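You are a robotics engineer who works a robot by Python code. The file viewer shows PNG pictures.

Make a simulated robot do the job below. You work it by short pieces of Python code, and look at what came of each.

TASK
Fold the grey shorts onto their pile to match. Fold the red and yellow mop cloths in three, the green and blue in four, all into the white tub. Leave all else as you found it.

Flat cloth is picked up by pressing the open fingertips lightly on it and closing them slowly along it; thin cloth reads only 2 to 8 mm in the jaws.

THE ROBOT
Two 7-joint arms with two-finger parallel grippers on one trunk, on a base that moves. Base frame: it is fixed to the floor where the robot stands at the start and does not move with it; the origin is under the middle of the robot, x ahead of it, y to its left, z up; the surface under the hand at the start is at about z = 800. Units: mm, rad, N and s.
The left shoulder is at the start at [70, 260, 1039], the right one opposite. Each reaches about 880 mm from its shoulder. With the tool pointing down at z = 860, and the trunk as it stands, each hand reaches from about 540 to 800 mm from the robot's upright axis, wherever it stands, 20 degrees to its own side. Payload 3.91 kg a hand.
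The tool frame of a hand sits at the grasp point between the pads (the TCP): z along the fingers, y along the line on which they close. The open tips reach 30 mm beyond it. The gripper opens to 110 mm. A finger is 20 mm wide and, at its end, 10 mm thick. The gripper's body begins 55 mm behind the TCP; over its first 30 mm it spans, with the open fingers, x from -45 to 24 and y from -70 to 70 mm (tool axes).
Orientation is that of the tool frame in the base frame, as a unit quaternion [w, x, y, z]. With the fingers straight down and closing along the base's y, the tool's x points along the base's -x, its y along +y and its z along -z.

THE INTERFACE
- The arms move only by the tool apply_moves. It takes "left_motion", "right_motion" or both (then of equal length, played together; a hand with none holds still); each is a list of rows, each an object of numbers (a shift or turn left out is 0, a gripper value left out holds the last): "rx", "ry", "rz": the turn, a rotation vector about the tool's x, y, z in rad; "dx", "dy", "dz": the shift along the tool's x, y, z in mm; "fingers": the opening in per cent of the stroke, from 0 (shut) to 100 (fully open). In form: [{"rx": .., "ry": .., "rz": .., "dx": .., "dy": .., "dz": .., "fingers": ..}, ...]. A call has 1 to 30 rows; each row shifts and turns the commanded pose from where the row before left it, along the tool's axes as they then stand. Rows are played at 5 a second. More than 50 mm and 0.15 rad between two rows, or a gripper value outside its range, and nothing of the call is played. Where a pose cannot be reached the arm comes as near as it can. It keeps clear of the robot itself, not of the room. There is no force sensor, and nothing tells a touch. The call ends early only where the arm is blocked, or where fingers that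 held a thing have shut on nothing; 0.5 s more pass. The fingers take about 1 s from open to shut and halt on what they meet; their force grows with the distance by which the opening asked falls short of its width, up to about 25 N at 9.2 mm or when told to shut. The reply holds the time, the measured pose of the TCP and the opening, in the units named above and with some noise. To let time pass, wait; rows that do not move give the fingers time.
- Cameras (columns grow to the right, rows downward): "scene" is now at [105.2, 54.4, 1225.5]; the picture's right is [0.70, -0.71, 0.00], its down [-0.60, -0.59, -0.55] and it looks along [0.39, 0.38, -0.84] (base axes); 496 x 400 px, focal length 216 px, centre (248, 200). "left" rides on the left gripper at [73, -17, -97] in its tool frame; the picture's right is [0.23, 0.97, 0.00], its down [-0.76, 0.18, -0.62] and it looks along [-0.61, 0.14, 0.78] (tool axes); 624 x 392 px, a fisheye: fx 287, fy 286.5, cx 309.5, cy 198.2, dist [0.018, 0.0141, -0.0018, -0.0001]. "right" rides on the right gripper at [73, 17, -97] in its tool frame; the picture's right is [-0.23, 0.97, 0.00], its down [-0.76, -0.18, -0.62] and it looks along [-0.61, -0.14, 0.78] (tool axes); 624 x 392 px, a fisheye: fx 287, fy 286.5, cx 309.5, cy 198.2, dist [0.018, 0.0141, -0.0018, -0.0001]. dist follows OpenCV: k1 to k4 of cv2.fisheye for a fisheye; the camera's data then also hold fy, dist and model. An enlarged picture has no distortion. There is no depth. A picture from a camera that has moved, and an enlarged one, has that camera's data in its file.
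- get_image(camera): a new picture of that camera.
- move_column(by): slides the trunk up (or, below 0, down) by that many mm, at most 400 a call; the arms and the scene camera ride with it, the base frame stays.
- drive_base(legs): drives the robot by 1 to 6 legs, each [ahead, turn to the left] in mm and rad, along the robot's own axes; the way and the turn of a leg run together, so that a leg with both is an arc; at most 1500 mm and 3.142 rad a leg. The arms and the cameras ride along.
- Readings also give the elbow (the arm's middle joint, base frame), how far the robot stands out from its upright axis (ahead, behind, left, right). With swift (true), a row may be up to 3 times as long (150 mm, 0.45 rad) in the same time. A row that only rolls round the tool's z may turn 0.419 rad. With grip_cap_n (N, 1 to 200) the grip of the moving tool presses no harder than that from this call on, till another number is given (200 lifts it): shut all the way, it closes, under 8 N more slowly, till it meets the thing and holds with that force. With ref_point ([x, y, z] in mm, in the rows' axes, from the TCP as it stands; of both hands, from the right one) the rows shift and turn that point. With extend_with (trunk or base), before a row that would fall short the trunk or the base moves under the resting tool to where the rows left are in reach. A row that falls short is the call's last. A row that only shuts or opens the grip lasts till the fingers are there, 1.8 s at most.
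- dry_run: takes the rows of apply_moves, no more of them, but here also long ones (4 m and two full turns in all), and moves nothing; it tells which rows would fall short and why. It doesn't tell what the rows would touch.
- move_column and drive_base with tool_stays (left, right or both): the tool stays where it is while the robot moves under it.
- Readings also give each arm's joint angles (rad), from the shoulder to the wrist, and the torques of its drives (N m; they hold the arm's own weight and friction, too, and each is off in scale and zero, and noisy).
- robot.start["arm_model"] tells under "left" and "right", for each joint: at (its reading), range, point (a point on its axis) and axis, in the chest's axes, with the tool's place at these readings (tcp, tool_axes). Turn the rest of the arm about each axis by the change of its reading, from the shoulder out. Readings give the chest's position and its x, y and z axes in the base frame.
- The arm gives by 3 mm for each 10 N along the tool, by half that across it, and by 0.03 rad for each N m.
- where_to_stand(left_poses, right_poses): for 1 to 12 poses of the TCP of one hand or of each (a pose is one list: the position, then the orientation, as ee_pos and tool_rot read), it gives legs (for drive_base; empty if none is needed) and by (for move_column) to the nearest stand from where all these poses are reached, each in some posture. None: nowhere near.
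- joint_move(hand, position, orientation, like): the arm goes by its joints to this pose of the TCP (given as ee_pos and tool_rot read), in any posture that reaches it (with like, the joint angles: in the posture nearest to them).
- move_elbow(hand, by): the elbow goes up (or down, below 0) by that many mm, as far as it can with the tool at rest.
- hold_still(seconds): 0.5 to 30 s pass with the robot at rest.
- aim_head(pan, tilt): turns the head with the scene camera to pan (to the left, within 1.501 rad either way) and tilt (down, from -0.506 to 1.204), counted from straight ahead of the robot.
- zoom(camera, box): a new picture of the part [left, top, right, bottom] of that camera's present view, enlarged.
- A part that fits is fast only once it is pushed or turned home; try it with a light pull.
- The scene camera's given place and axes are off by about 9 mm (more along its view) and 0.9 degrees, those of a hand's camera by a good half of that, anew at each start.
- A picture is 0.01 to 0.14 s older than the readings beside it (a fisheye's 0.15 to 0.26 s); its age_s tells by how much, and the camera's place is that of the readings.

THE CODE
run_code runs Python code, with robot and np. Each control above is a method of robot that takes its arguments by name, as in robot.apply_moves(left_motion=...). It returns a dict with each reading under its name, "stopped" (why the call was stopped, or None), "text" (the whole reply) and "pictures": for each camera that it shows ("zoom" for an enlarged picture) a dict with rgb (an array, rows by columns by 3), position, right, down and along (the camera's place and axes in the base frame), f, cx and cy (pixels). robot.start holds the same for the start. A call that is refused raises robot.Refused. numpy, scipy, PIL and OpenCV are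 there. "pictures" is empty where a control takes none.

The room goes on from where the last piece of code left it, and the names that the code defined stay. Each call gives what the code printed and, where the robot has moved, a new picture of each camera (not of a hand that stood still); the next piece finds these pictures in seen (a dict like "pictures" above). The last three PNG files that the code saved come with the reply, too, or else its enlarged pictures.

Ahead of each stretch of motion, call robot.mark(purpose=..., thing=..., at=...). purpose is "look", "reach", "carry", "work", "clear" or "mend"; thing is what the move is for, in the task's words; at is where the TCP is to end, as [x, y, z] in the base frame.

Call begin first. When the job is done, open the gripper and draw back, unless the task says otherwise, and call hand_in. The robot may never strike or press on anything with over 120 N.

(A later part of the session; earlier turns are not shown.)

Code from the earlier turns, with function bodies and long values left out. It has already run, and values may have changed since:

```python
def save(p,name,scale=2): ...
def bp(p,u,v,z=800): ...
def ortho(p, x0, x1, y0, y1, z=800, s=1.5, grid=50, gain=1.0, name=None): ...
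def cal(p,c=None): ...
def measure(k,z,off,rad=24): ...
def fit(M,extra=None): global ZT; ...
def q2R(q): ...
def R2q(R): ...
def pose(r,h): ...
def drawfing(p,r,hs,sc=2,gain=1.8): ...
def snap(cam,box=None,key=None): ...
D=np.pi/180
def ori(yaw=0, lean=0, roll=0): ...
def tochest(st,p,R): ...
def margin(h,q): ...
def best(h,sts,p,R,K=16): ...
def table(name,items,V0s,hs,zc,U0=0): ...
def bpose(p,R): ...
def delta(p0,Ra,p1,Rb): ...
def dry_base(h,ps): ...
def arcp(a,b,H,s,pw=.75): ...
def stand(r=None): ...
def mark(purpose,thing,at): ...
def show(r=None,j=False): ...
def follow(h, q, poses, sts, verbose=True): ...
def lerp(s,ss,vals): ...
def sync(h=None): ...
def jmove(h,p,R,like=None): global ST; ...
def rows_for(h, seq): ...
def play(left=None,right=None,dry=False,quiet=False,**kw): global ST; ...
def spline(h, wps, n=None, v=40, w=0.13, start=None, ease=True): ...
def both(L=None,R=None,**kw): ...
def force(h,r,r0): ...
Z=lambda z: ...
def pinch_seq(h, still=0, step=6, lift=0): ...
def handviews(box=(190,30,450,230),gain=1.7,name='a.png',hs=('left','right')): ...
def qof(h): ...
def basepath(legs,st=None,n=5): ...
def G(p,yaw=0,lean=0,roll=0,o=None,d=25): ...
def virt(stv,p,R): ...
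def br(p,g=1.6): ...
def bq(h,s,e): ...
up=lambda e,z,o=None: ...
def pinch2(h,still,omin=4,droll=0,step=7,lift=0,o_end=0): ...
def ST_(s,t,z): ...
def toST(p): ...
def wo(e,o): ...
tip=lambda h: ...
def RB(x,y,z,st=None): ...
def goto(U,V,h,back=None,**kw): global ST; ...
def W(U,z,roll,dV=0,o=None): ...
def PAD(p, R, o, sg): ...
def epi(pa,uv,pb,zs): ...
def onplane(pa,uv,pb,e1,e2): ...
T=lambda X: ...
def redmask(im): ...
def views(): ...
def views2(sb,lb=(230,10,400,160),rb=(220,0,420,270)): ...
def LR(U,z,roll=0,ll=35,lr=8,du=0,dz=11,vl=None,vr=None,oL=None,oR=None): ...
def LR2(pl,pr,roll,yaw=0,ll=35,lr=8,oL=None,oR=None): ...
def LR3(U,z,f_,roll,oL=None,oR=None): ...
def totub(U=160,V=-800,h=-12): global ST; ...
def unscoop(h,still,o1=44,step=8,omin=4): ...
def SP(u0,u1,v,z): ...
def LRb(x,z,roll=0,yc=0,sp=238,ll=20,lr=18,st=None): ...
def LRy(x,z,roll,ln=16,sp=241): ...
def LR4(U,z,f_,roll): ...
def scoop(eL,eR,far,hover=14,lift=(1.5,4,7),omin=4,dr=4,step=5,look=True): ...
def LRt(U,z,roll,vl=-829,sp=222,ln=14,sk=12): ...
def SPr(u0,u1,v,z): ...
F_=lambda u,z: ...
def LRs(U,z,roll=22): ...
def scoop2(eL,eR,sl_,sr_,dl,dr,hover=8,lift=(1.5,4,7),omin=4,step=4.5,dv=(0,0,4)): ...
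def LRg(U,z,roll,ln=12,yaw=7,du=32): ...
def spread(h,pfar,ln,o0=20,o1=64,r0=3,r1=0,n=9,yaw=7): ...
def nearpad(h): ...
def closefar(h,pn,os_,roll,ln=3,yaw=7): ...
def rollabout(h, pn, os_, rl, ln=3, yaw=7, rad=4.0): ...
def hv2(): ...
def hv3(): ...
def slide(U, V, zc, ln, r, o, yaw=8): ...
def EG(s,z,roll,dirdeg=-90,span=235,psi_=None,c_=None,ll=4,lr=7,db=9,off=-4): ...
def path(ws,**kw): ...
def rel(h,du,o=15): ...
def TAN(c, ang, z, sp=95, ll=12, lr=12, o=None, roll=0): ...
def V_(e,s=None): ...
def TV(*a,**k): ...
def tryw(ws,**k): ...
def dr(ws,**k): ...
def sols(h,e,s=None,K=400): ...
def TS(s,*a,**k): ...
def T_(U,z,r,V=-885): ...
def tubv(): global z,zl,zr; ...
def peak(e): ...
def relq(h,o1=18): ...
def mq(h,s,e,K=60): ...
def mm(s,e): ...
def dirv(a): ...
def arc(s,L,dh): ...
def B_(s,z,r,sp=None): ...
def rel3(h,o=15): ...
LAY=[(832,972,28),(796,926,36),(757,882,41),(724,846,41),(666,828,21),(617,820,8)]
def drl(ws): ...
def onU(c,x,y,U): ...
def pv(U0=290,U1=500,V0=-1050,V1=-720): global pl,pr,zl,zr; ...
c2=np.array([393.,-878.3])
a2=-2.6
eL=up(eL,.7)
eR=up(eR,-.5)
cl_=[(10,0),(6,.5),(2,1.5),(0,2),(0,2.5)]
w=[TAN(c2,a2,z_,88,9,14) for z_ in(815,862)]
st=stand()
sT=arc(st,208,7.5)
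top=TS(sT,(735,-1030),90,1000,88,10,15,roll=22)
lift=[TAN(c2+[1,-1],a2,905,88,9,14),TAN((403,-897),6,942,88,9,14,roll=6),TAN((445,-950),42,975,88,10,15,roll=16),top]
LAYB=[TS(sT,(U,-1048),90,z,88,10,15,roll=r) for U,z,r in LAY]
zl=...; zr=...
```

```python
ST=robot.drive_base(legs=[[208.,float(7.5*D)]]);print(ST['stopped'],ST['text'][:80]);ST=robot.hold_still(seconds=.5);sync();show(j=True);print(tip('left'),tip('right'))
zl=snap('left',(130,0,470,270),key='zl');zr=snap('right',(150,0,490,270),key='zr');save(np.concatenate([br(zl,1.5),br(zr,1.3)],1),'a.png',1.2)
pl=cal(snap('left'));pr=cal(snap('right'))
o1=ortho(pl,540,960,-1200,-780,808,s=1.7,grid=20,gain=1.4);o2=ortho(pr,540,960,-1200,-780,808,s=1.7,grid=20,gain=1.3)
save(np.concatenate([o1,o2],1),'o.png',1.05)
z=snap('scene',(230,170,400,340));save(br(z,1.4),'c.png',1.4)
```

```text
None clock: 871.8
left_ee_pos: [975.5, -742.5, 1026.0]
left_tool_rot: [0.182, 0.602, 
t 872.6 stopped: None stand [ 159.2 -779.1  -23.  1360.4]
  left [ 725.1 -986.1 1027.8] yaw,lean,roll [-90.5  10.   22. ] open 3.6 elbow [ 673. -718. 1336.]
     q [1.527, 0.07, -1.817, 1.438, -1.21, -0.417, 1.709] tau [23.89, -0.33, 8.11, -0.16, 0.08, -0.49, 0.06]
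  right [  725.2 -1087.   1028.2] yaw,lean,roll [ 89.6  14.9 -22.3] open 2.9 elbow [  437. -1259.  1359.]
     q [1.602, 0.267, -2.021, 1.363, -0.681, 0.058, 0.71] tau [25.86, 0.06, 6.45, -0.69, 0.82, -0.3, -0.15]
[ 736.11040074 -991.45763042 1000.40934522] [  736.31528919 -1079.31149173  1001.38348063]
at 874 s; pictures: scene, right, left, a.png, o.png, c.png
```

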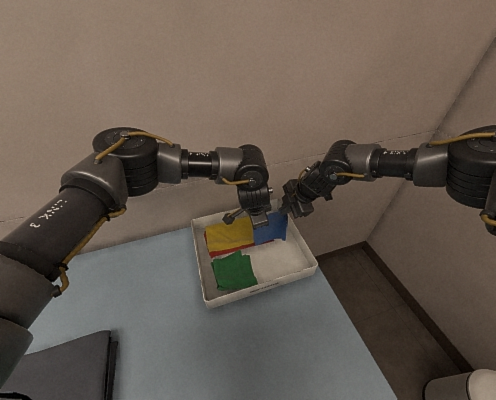

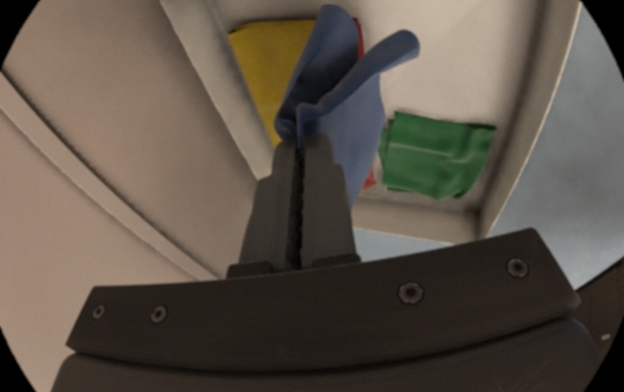

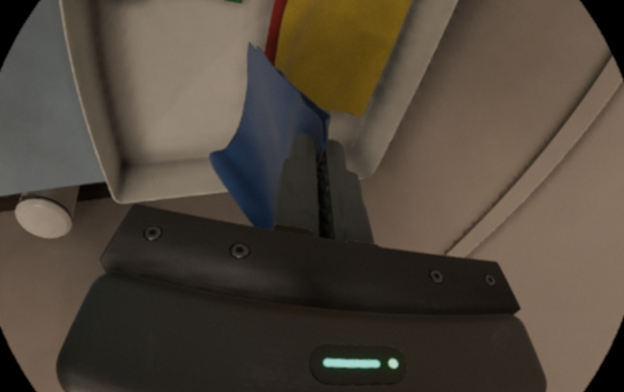

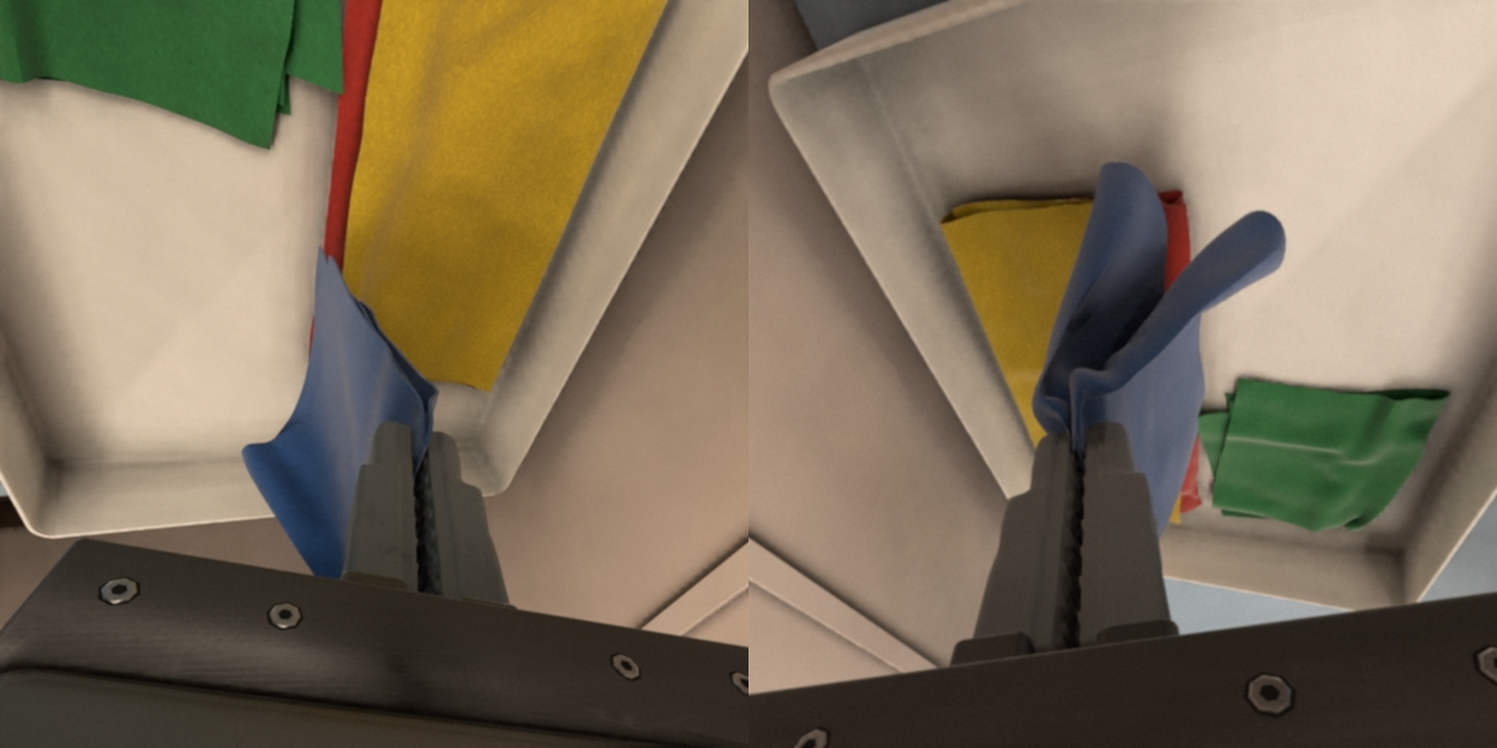

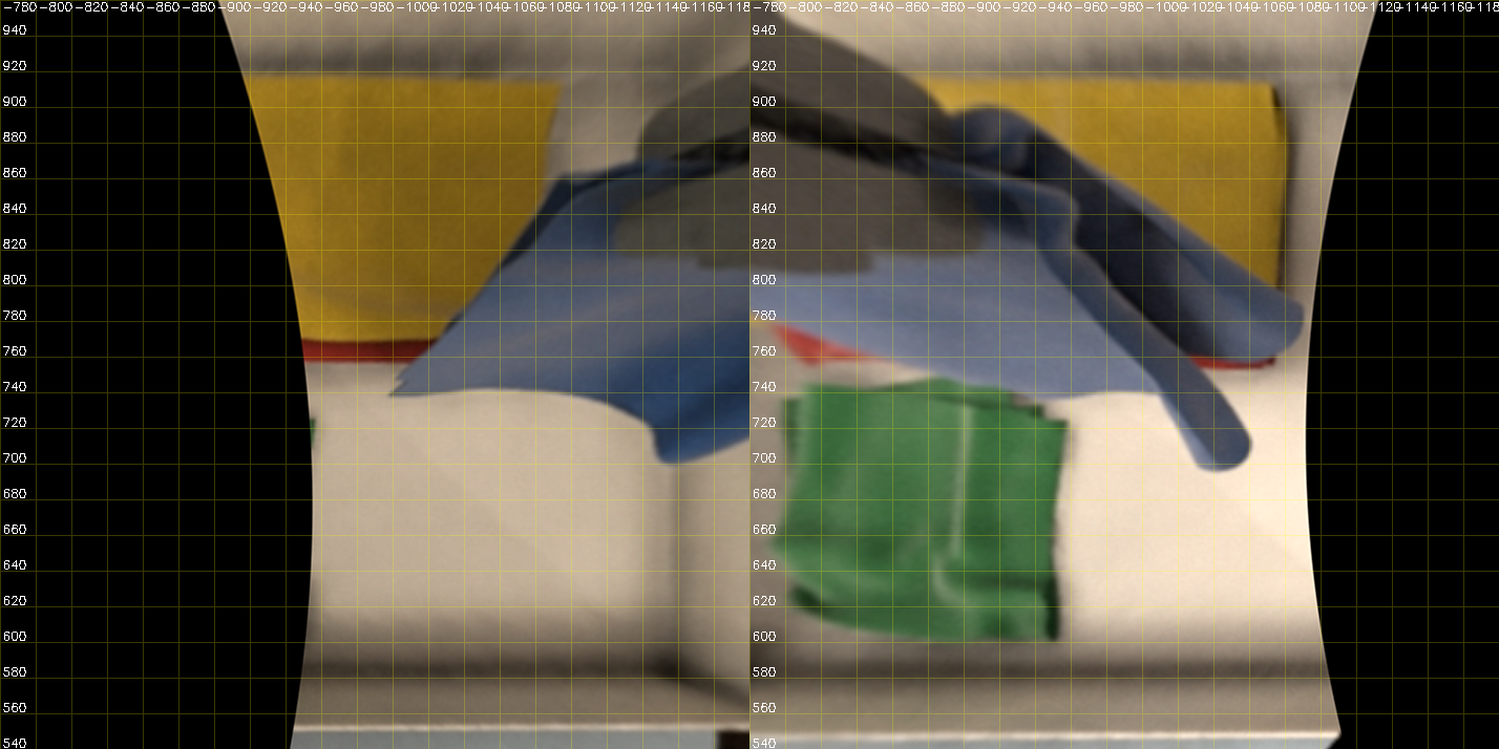

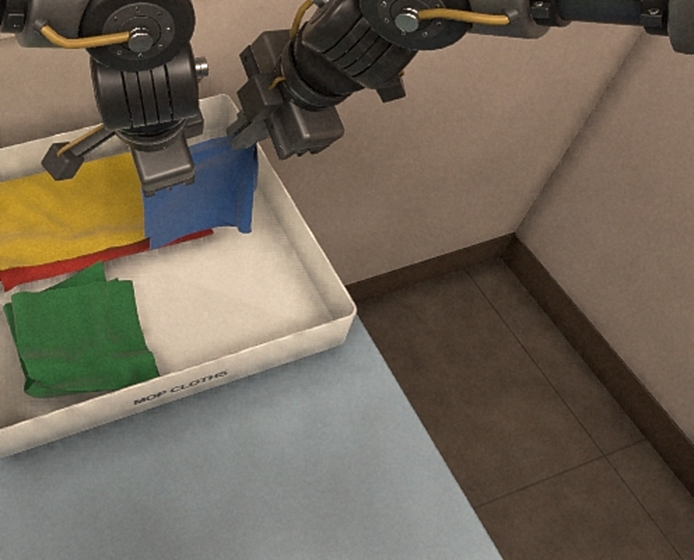

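```python
VB=-1048
def TB(U,z,r,V=None):return TAN((U,V or VB),90,z,88,10,15,roll=r)
def clr(e):
    p,R=e[0],e[1]
    g=np.array([[x,y,zz] for x in(-45,24) for y in np.linspace(-70,70,15) for zz in(-55,-70,-85,-110)]+[[x,y,zz] for x in(-10,10) for y in(-22,22) for zz in np.linspace(-55,10,8)]+[[x,y,zz] for x in(55,100) for y in(-40,40) for zz in(-80,-125)])
    P=p+g@R.T
    d=np.hypot(P[:,0]-579,np.maximum(P[:,2]-863,0));d2=np.hypot(P[:,1]+1165,np.maximum(P[:,2]-863,0))
    return round(float(d.min()),0),round(float(d2.min()),0),round(float(958-P[:,0].max()),0)
hang=[TB(800,992,25,-1042),TB(838,966,28)]
dn1=[TB(826,946,30),TB(786,926,35),TB(744,890,39),TB(716,856,38)]
dn2=[TB(696,840,31),TB(666,829,21),TB(640,823,16),TB(620,820,9)]
for w in hang+dn1+dn2:print(np.round(w[0][0]+30*w[0][1][:,2]),clr(w[0]),clr(w[1]))
print(drl(hang+dn1+dn2))
tryw(hang+dn1,v=20,w=.09)
```

```text
[ 800. -998.  992.] (212.0, 213.0, 128.0) (210.0, 149.0, 127.0)
[  838. -1004.   966.] (213.0, 191.0, 96.0) (212.0, 122.0, 94.0)
[  826. -1004.   946.] (187.0, 179.0, 111.0) (187.0, 104.0, 109.0)
[  786. -1004.   926.] (136.0, 164.0, 160.0) (136.0, 87.0, 158.0)
[  744. -1004.   890.] (75.0, 142.0, 208.0) (76.0, 50.0, 207.0)
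[  716. -1004.   856.] (34.0, 133.0, 236.0) (34.0, 29.0, 234.0)
[  696. -1004.   840.] (18.0, 133.0, 243.0) (19.0, 28.0, 241.0)
[  666. -1004.   829.] (17.0, 134.0, 255.0) (13.0, 30.0, 254.0)
[  640. -1004.   823.] (24.0, 135.0, 273.0) (21.0, 31.0, 272.0)
[  620. -1004.   820.] (12.0, 136.0, 281.0) (12.0, 35.0, 281.0)
every row is in reach
17 every row is in reach
at 874 s; pictures: scene
```

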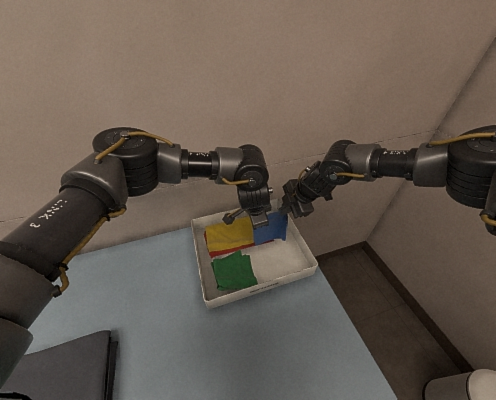

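```python
play(**path(hang,v=28,w=.09),quiet=True)
play(**path(dn1[:3],v=16,w=.08),quiet=True);show()
def lv(zz=825):
    global zl,zr,z
    zl=snap('left',(200,0,500,240),key='zl');zr=snap('right',(130,0,430,240),key='zr');save(np.concatenate([br(zl,1.7),br(zr,1.5)],1),'a.png',1.2)
    z=snap('scene',(200,190,330,320));save(br(z,1.5),'c.png',1.4)
lv()
```

```text
t 878.5 stopped: None stand [ 159.7 -779.3  -23.  1359.7]
  left [ 725.8 -999.2  912.8] yaw,lean,roll [-89.8  10.   38.8] open 3.6 elbow [ 636. -754. 1246.]
  right [  725.8 -1099.2   912. ] yaw,lean,roll [ 90.   15.  -38.9] open 2.9 elbow [  408. -1273.  1253.]
at 879 s; pictures: scene, right, left, a.png, c.png
```

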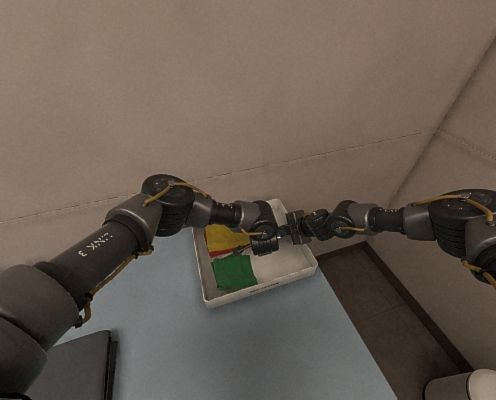

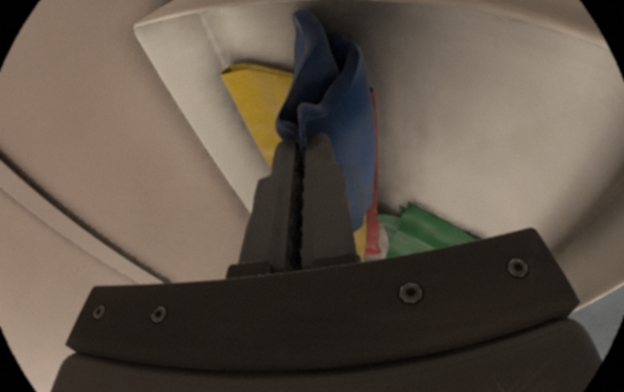

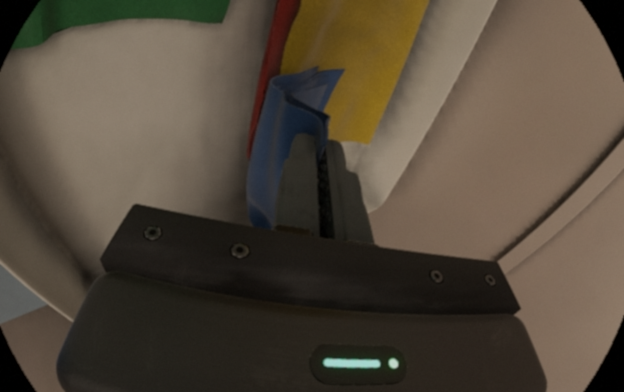

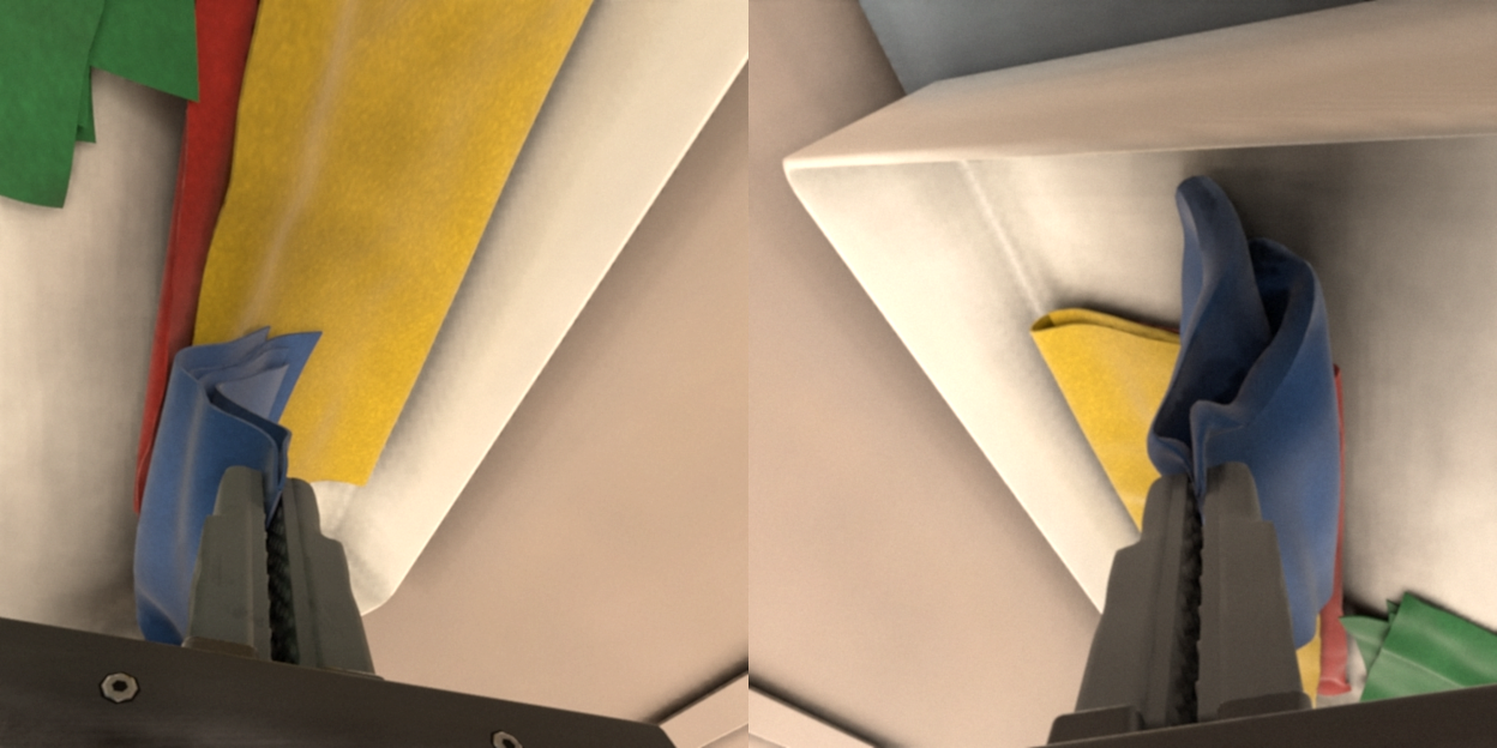

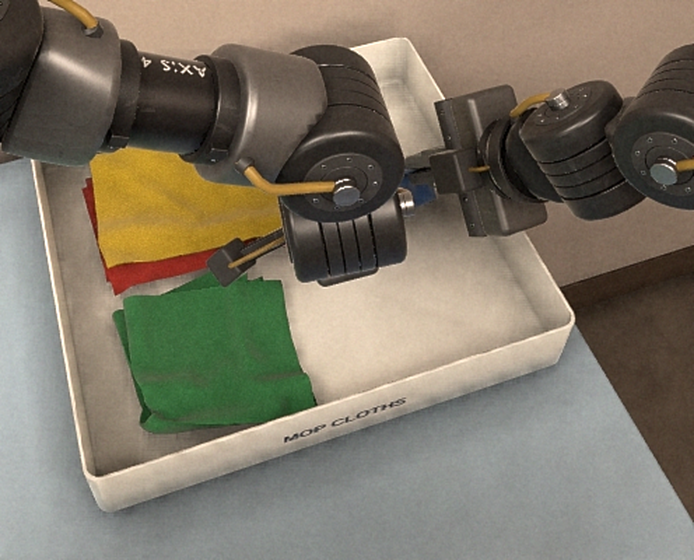

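```python
play(**path([TB(716,858,38),TB(692,841,30)],v=12,w=.08),quiet=True);show();lv()
```

```text
t 880.8 stopped: None stand [ 159.8 -779.3  -23.  1360.5]
  left [ 677.7 -998.9  866.4] yaw,lean,roll [-90.1  10.   29.9] open 3.6 elbow [ 624. -755. 1218.]
  right [  678.2 -1099.4   865.6] yaw,lean,roll [ 89.7  15.3 -30.1] open 2.9 elbow [  402. -1272.  1239.]
at 881 s; pictures: scene, right, left, a.png, c.png
```

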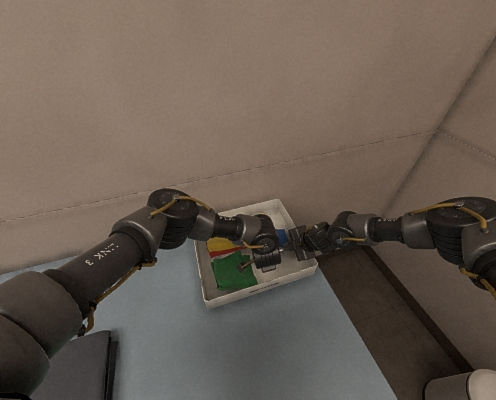

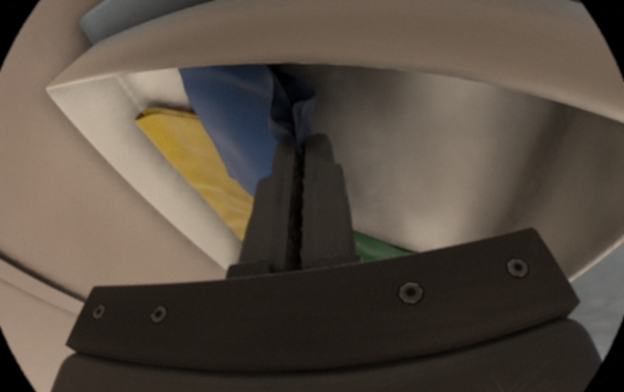

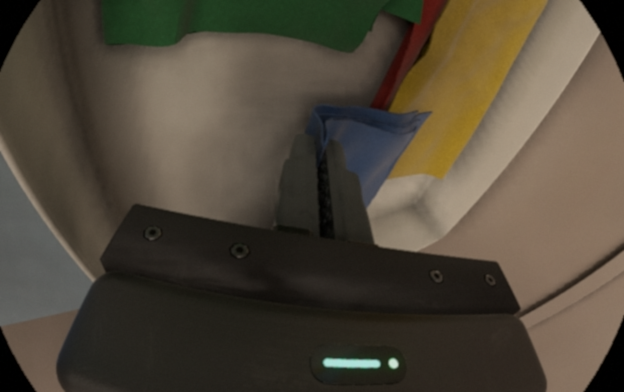

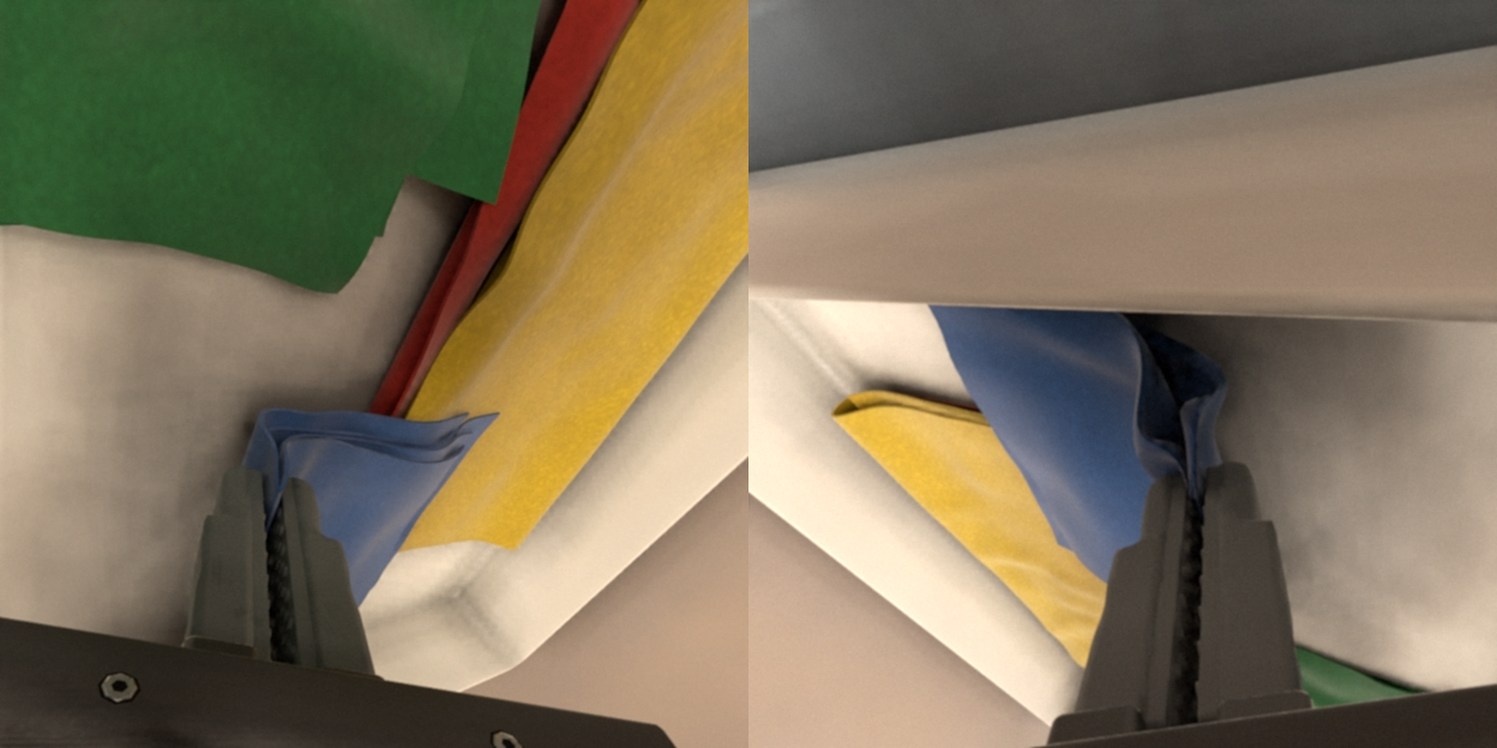

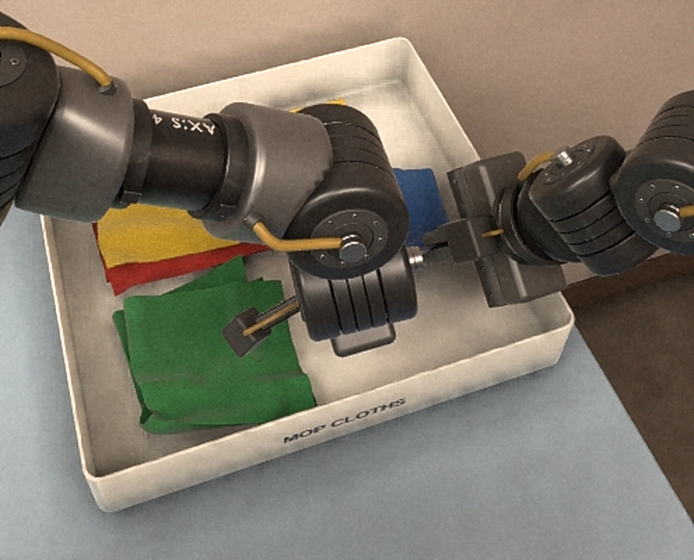

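```python
w=[TB(666,830,21),TB(640,824,16),TB(622,821,10)]
if tryw(w,v=11,w=.07):play(**path(w,v=11,w=.07),quiet=True)
show();lv()
```

```text
8 every row is in reach
t 882.8 stopped: None stand [ 159.8 -779.2  -23.  1359.3]
  left [ 617.6 -999.   850.2] yaw,lean,roll [-90.    9.8   9.9] open 3.6 elbow [ 625. -744. 1207.]
  right [  617.3 -1099.3   849.6] yaw,lean,roll [ 89.8  15.2 -10.1] open 2.9 elbow [  414. -1263.  1249.]
at 883 s; pictures: scene, right, left, a.png, c.png
```

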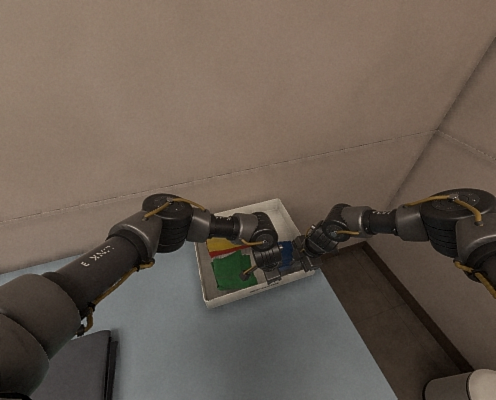

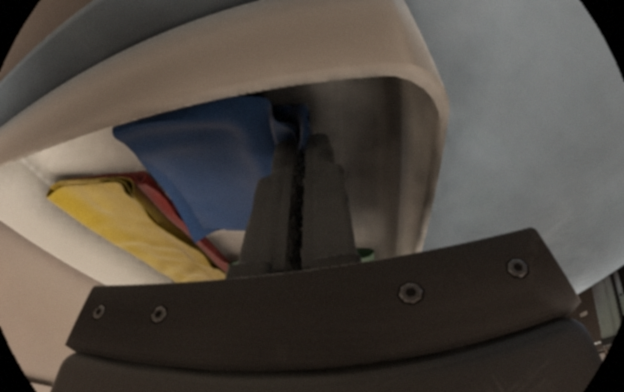

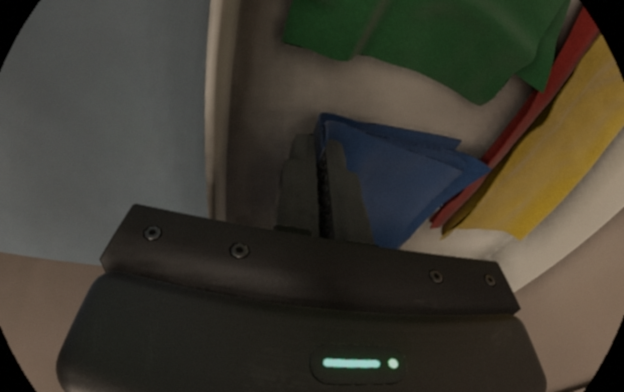

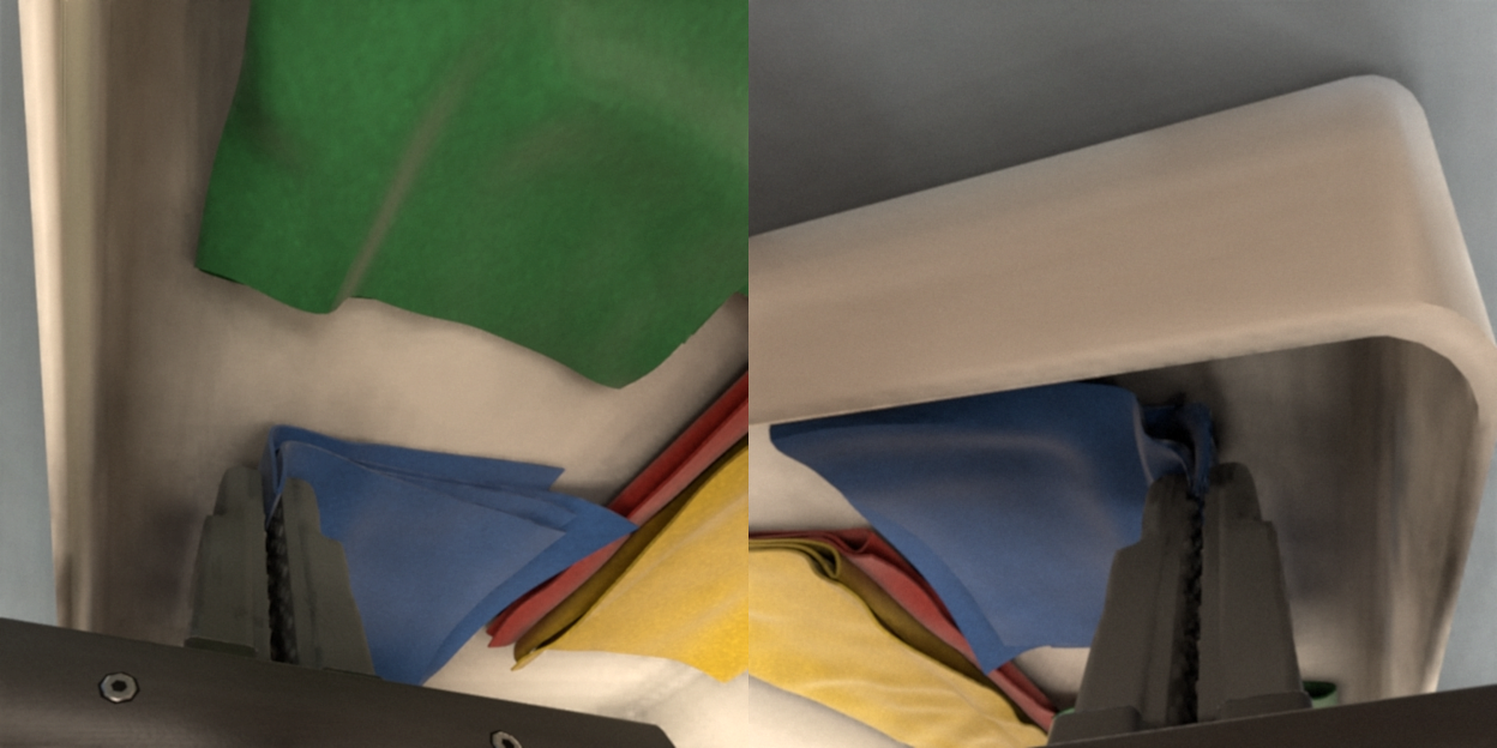

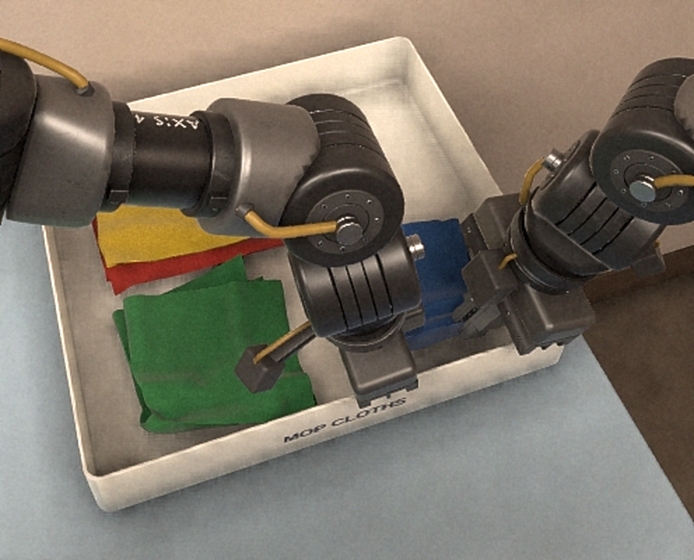

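```python
cl,cr=cal(zl),cal(zr)
for nm,(x,y,zz) in dict(bottom=(565,468,806),second=(636,528,811),third=(575,522,810),top=(565,533,812),bend=(275,428,808),red=(607,505,810)).items():
    print(nm,np.round(bp(cl,x/1.2,y/1.2,zz),1))
for nm,(x,y,zz) in dict(topR=(772-748.8,432,818),second=(985-748.8,672,811),top=(1005-748.8,647,812)).items():
    print('R',nm,np.round(bp(cr,x/1.2,y/1.2,zz),1))
z1=snap('left',(280,90,520,250));z2=snap('right',(90,70,340,260));save(np.concatenate([br(z1,2.2),br(z2,2.2)],1),'a.png',1.2)
print([clr(e) for e in TB(614,819,7)])
```

```text
bottom [ 727.  -985.7  806. ]
second [  770.5 -1003.    811. ]
third [  744. -1004.   810.]
top [  741.4 -1007.8   812. ]
bend [ 626.2 -984.8  808. ]
red [ 750.5 -995.2  810. ]
R topR [  728.3 -1124.9   818. ]
R second [ 766.2 -973.7  811. ]
R top [  737.7 -1001.5   812. ]
[(7.0, 137.0, 284.0), (7.0, 36.0, 284.0)]
at 883 s; pictures: a.png
```

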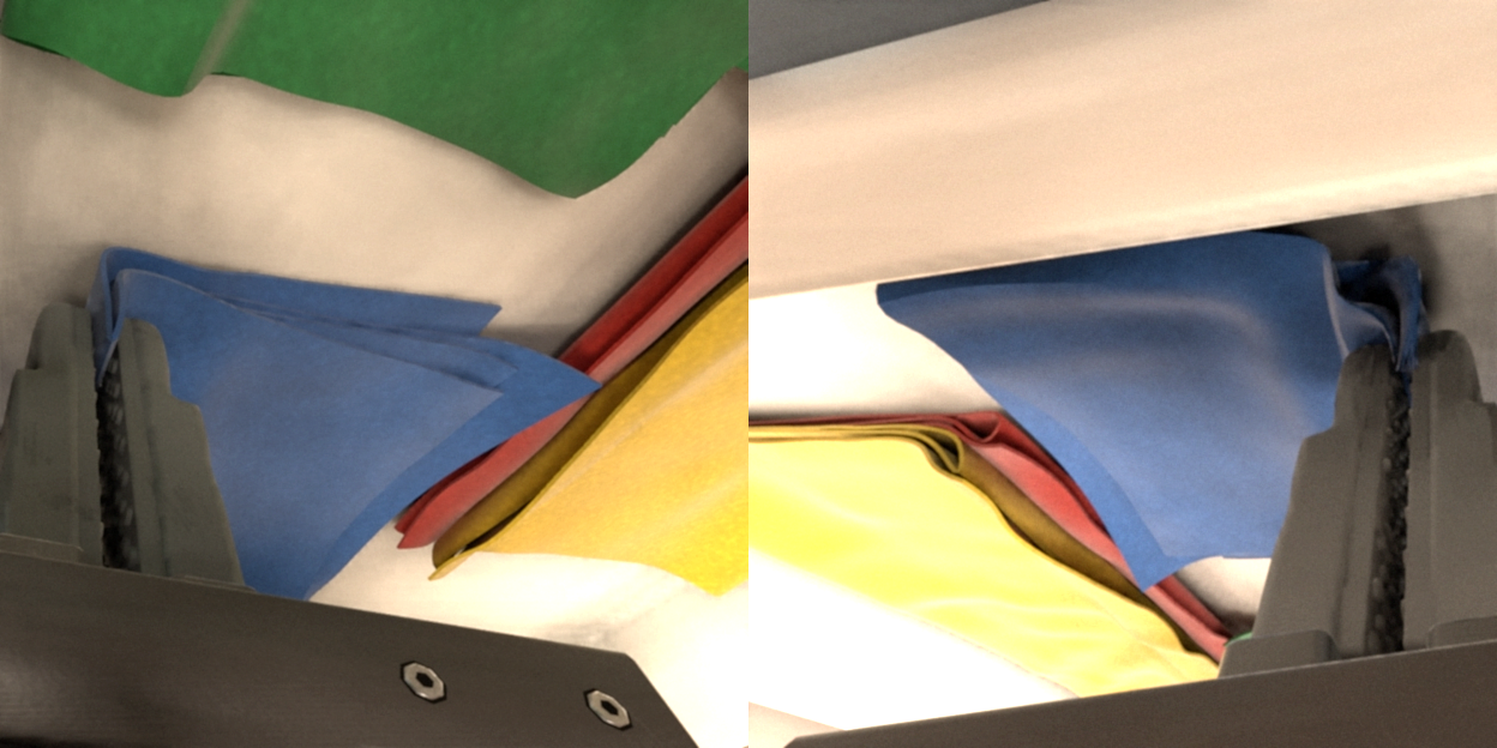

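```python
z1=snap('left',(295,100,375,180));z2=snap('right',(255,85,335,165));save(np.concatenate([br(z1,3.0),br(z2,3.5)],1),'a.png',1.2)
```

```text
at 883 s; pictures: a.png
```

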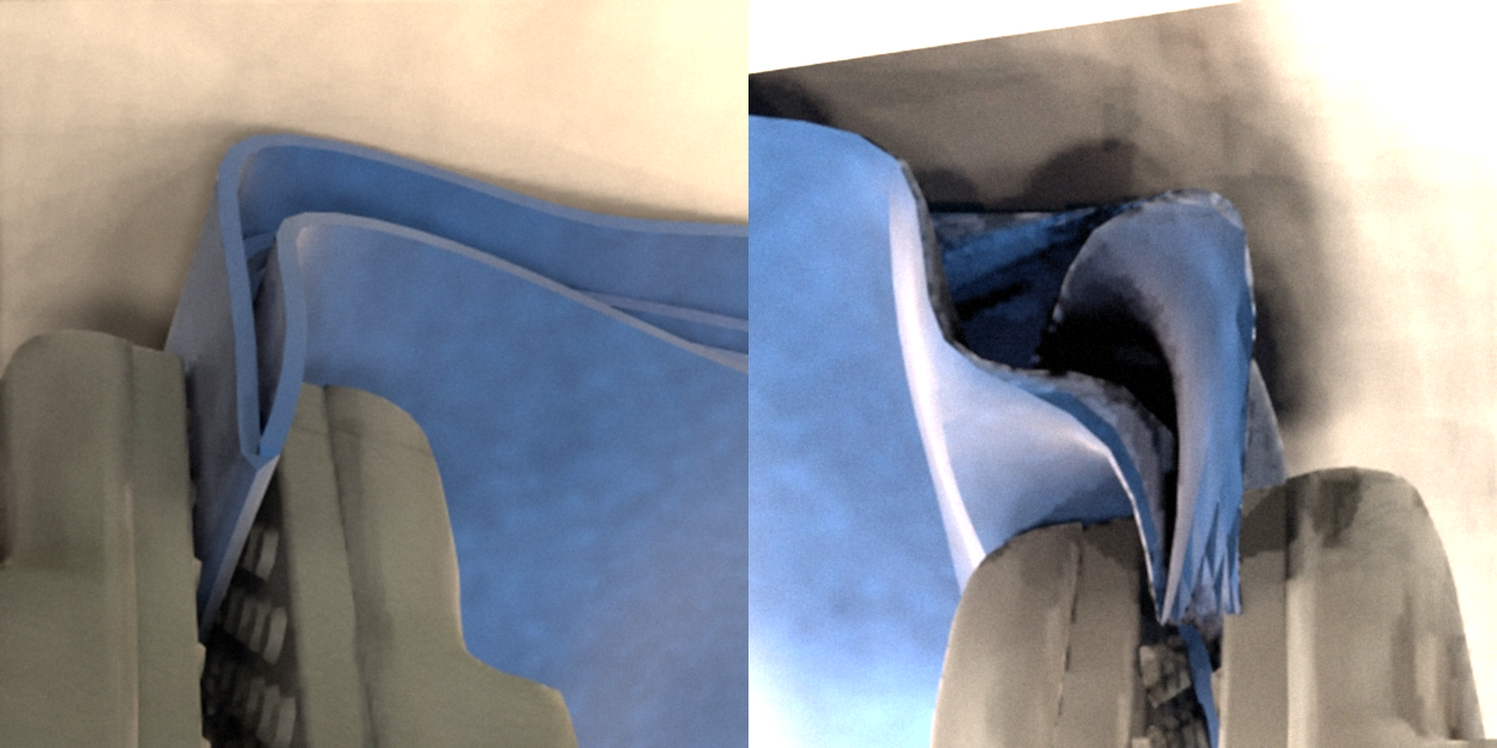

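```python
w=[TB(615.5,819,7.5)]
if tryw(w,v=5,w=.05):play(**path(w,v=5,w=.05),quiet=True)
rl_,rr_=relq('left'),relq('right')
mark('clear','blue mop cloth',rl_[-1][0])
if play(left=rl_,right=rr_,dry=True):play(left=rl_,right=rr_,quiet=True);show()
zl=snap('left',(260,20,500,230),key='zl');zr=snap('right',(130,20,370,230),key='zr');save(np.concatenate([br(zl,1.9),br(zr,1.8)],1),'a.png',1.2)
o1=ortho(cal(zl),570,790,-1160,-950,814,s=3,grid=20,gain=1.9);o2=ortho(cal(zr),570,790,-1160,-950,814,s=3,grid=20,gain=1.8)
save(np.concatenate([o1,o2],1),'o.png',1.1)
```

```text
3 every row is in reach
dry: every row is in reach
t 886.1 stopped: None stand [ 159.8 -779.4  -23.  1360.3]
  left [ 619.1 -999.   940.5] yaw,lean,roll [-89.9  10.1   7.6] open 17.5 elbow [ 651. -736. 1262.]
  right [  618.7 -1100.3   940.3] yaw,lean,roll [89.7 15.3 -7.5] open 18.0 elbow [  416. -1283.  1317.]
at 886 s; pictures: scene, right, left, a.png, o.png
```

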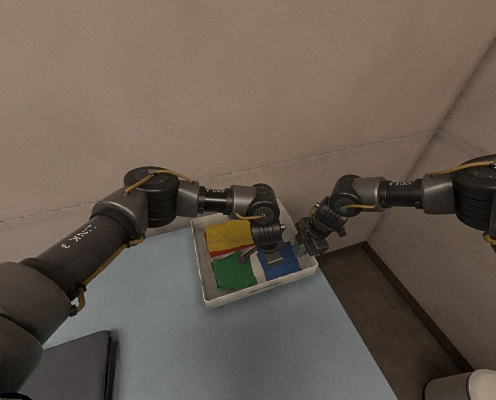

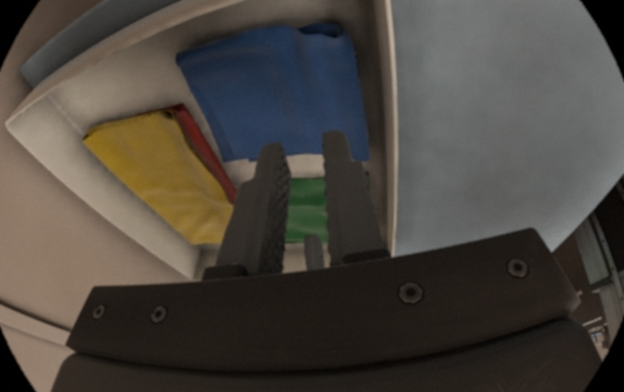

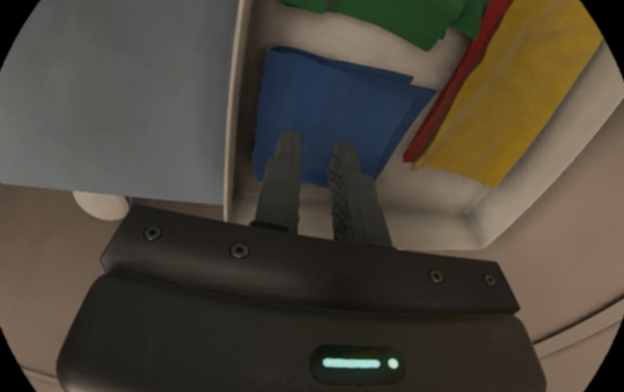

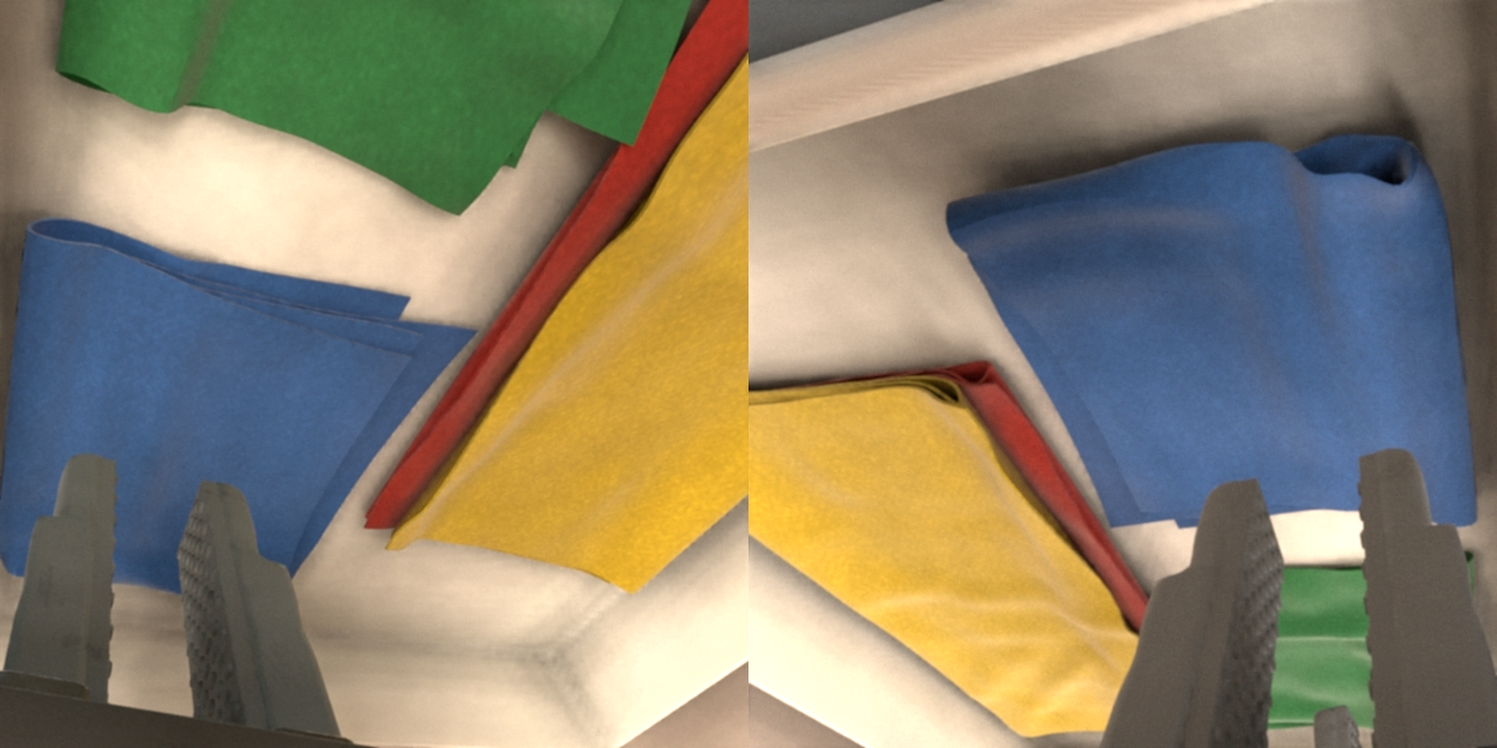

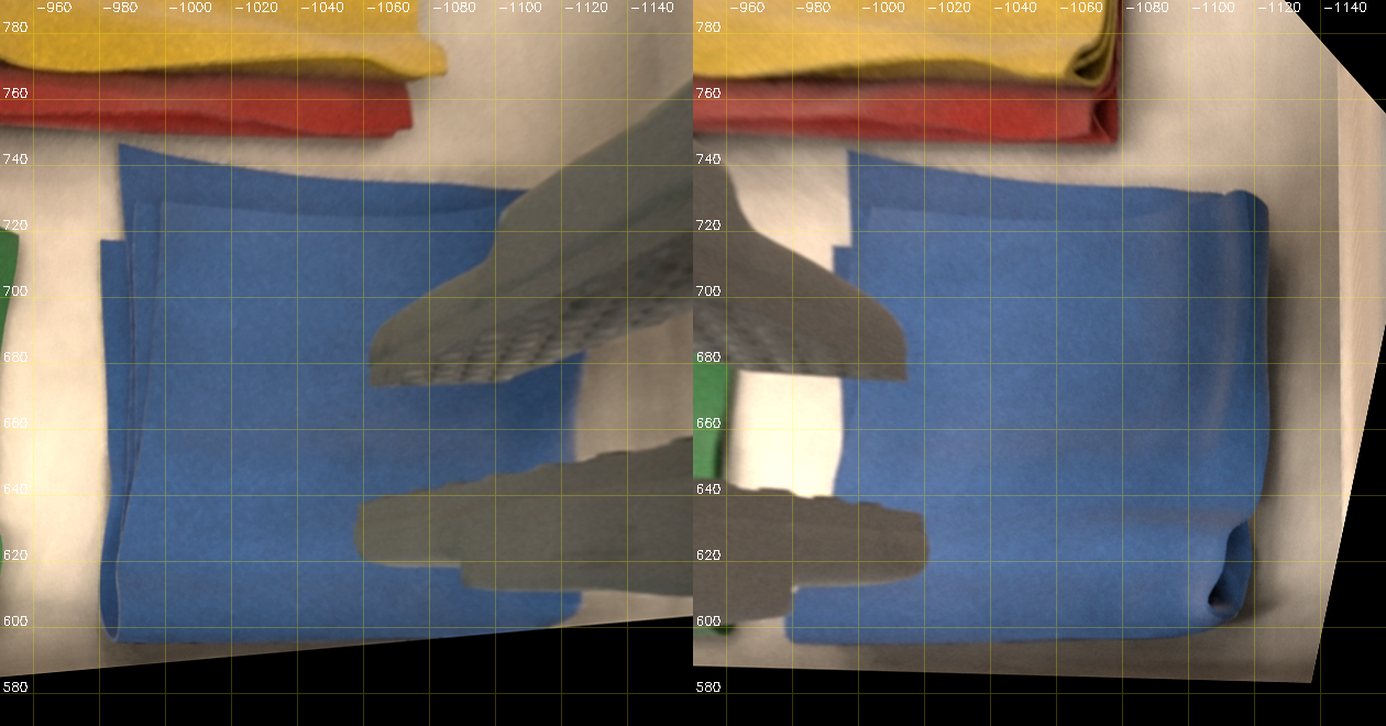

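```python
fL=G([530,-850,975],-100,8,5,o=100,d=30);fR=G([480,-1150,975],80,10,-5,o=100,d=30)
mark('clear','blue mop cloth',fL[0])
w=[(fL,fR)]
if tryw(w,v=32,w=.1):play(**path(w,v=32,w=.1),quiet=True)
show()
z=snap('scene',(180,185,335,320));save(br(z,1.4),'c.png',1.6)
z2=snap('scene',(0,280,170,400));save(br(z2,1.8),'d.png',1.3)
```

```text
8 every row is in reach
t 888.1 stopped: None stand [ 159.8 -779.4  -23.  1359.8]
  left [ 528.5 -845.9 1004.1] yaw,lean,roll [-99.9   8.    5. ] open 99.6 elbow [ 690. -671. 1341.]
  right [  477.3 -1155.1  1004.2] yaw,lean,roll [80.  10.  -5.2] open 100.3 elbow [  326. -1366.  1374.]
at 888 s; pictures: scene, right, left, c.png, d.png
```

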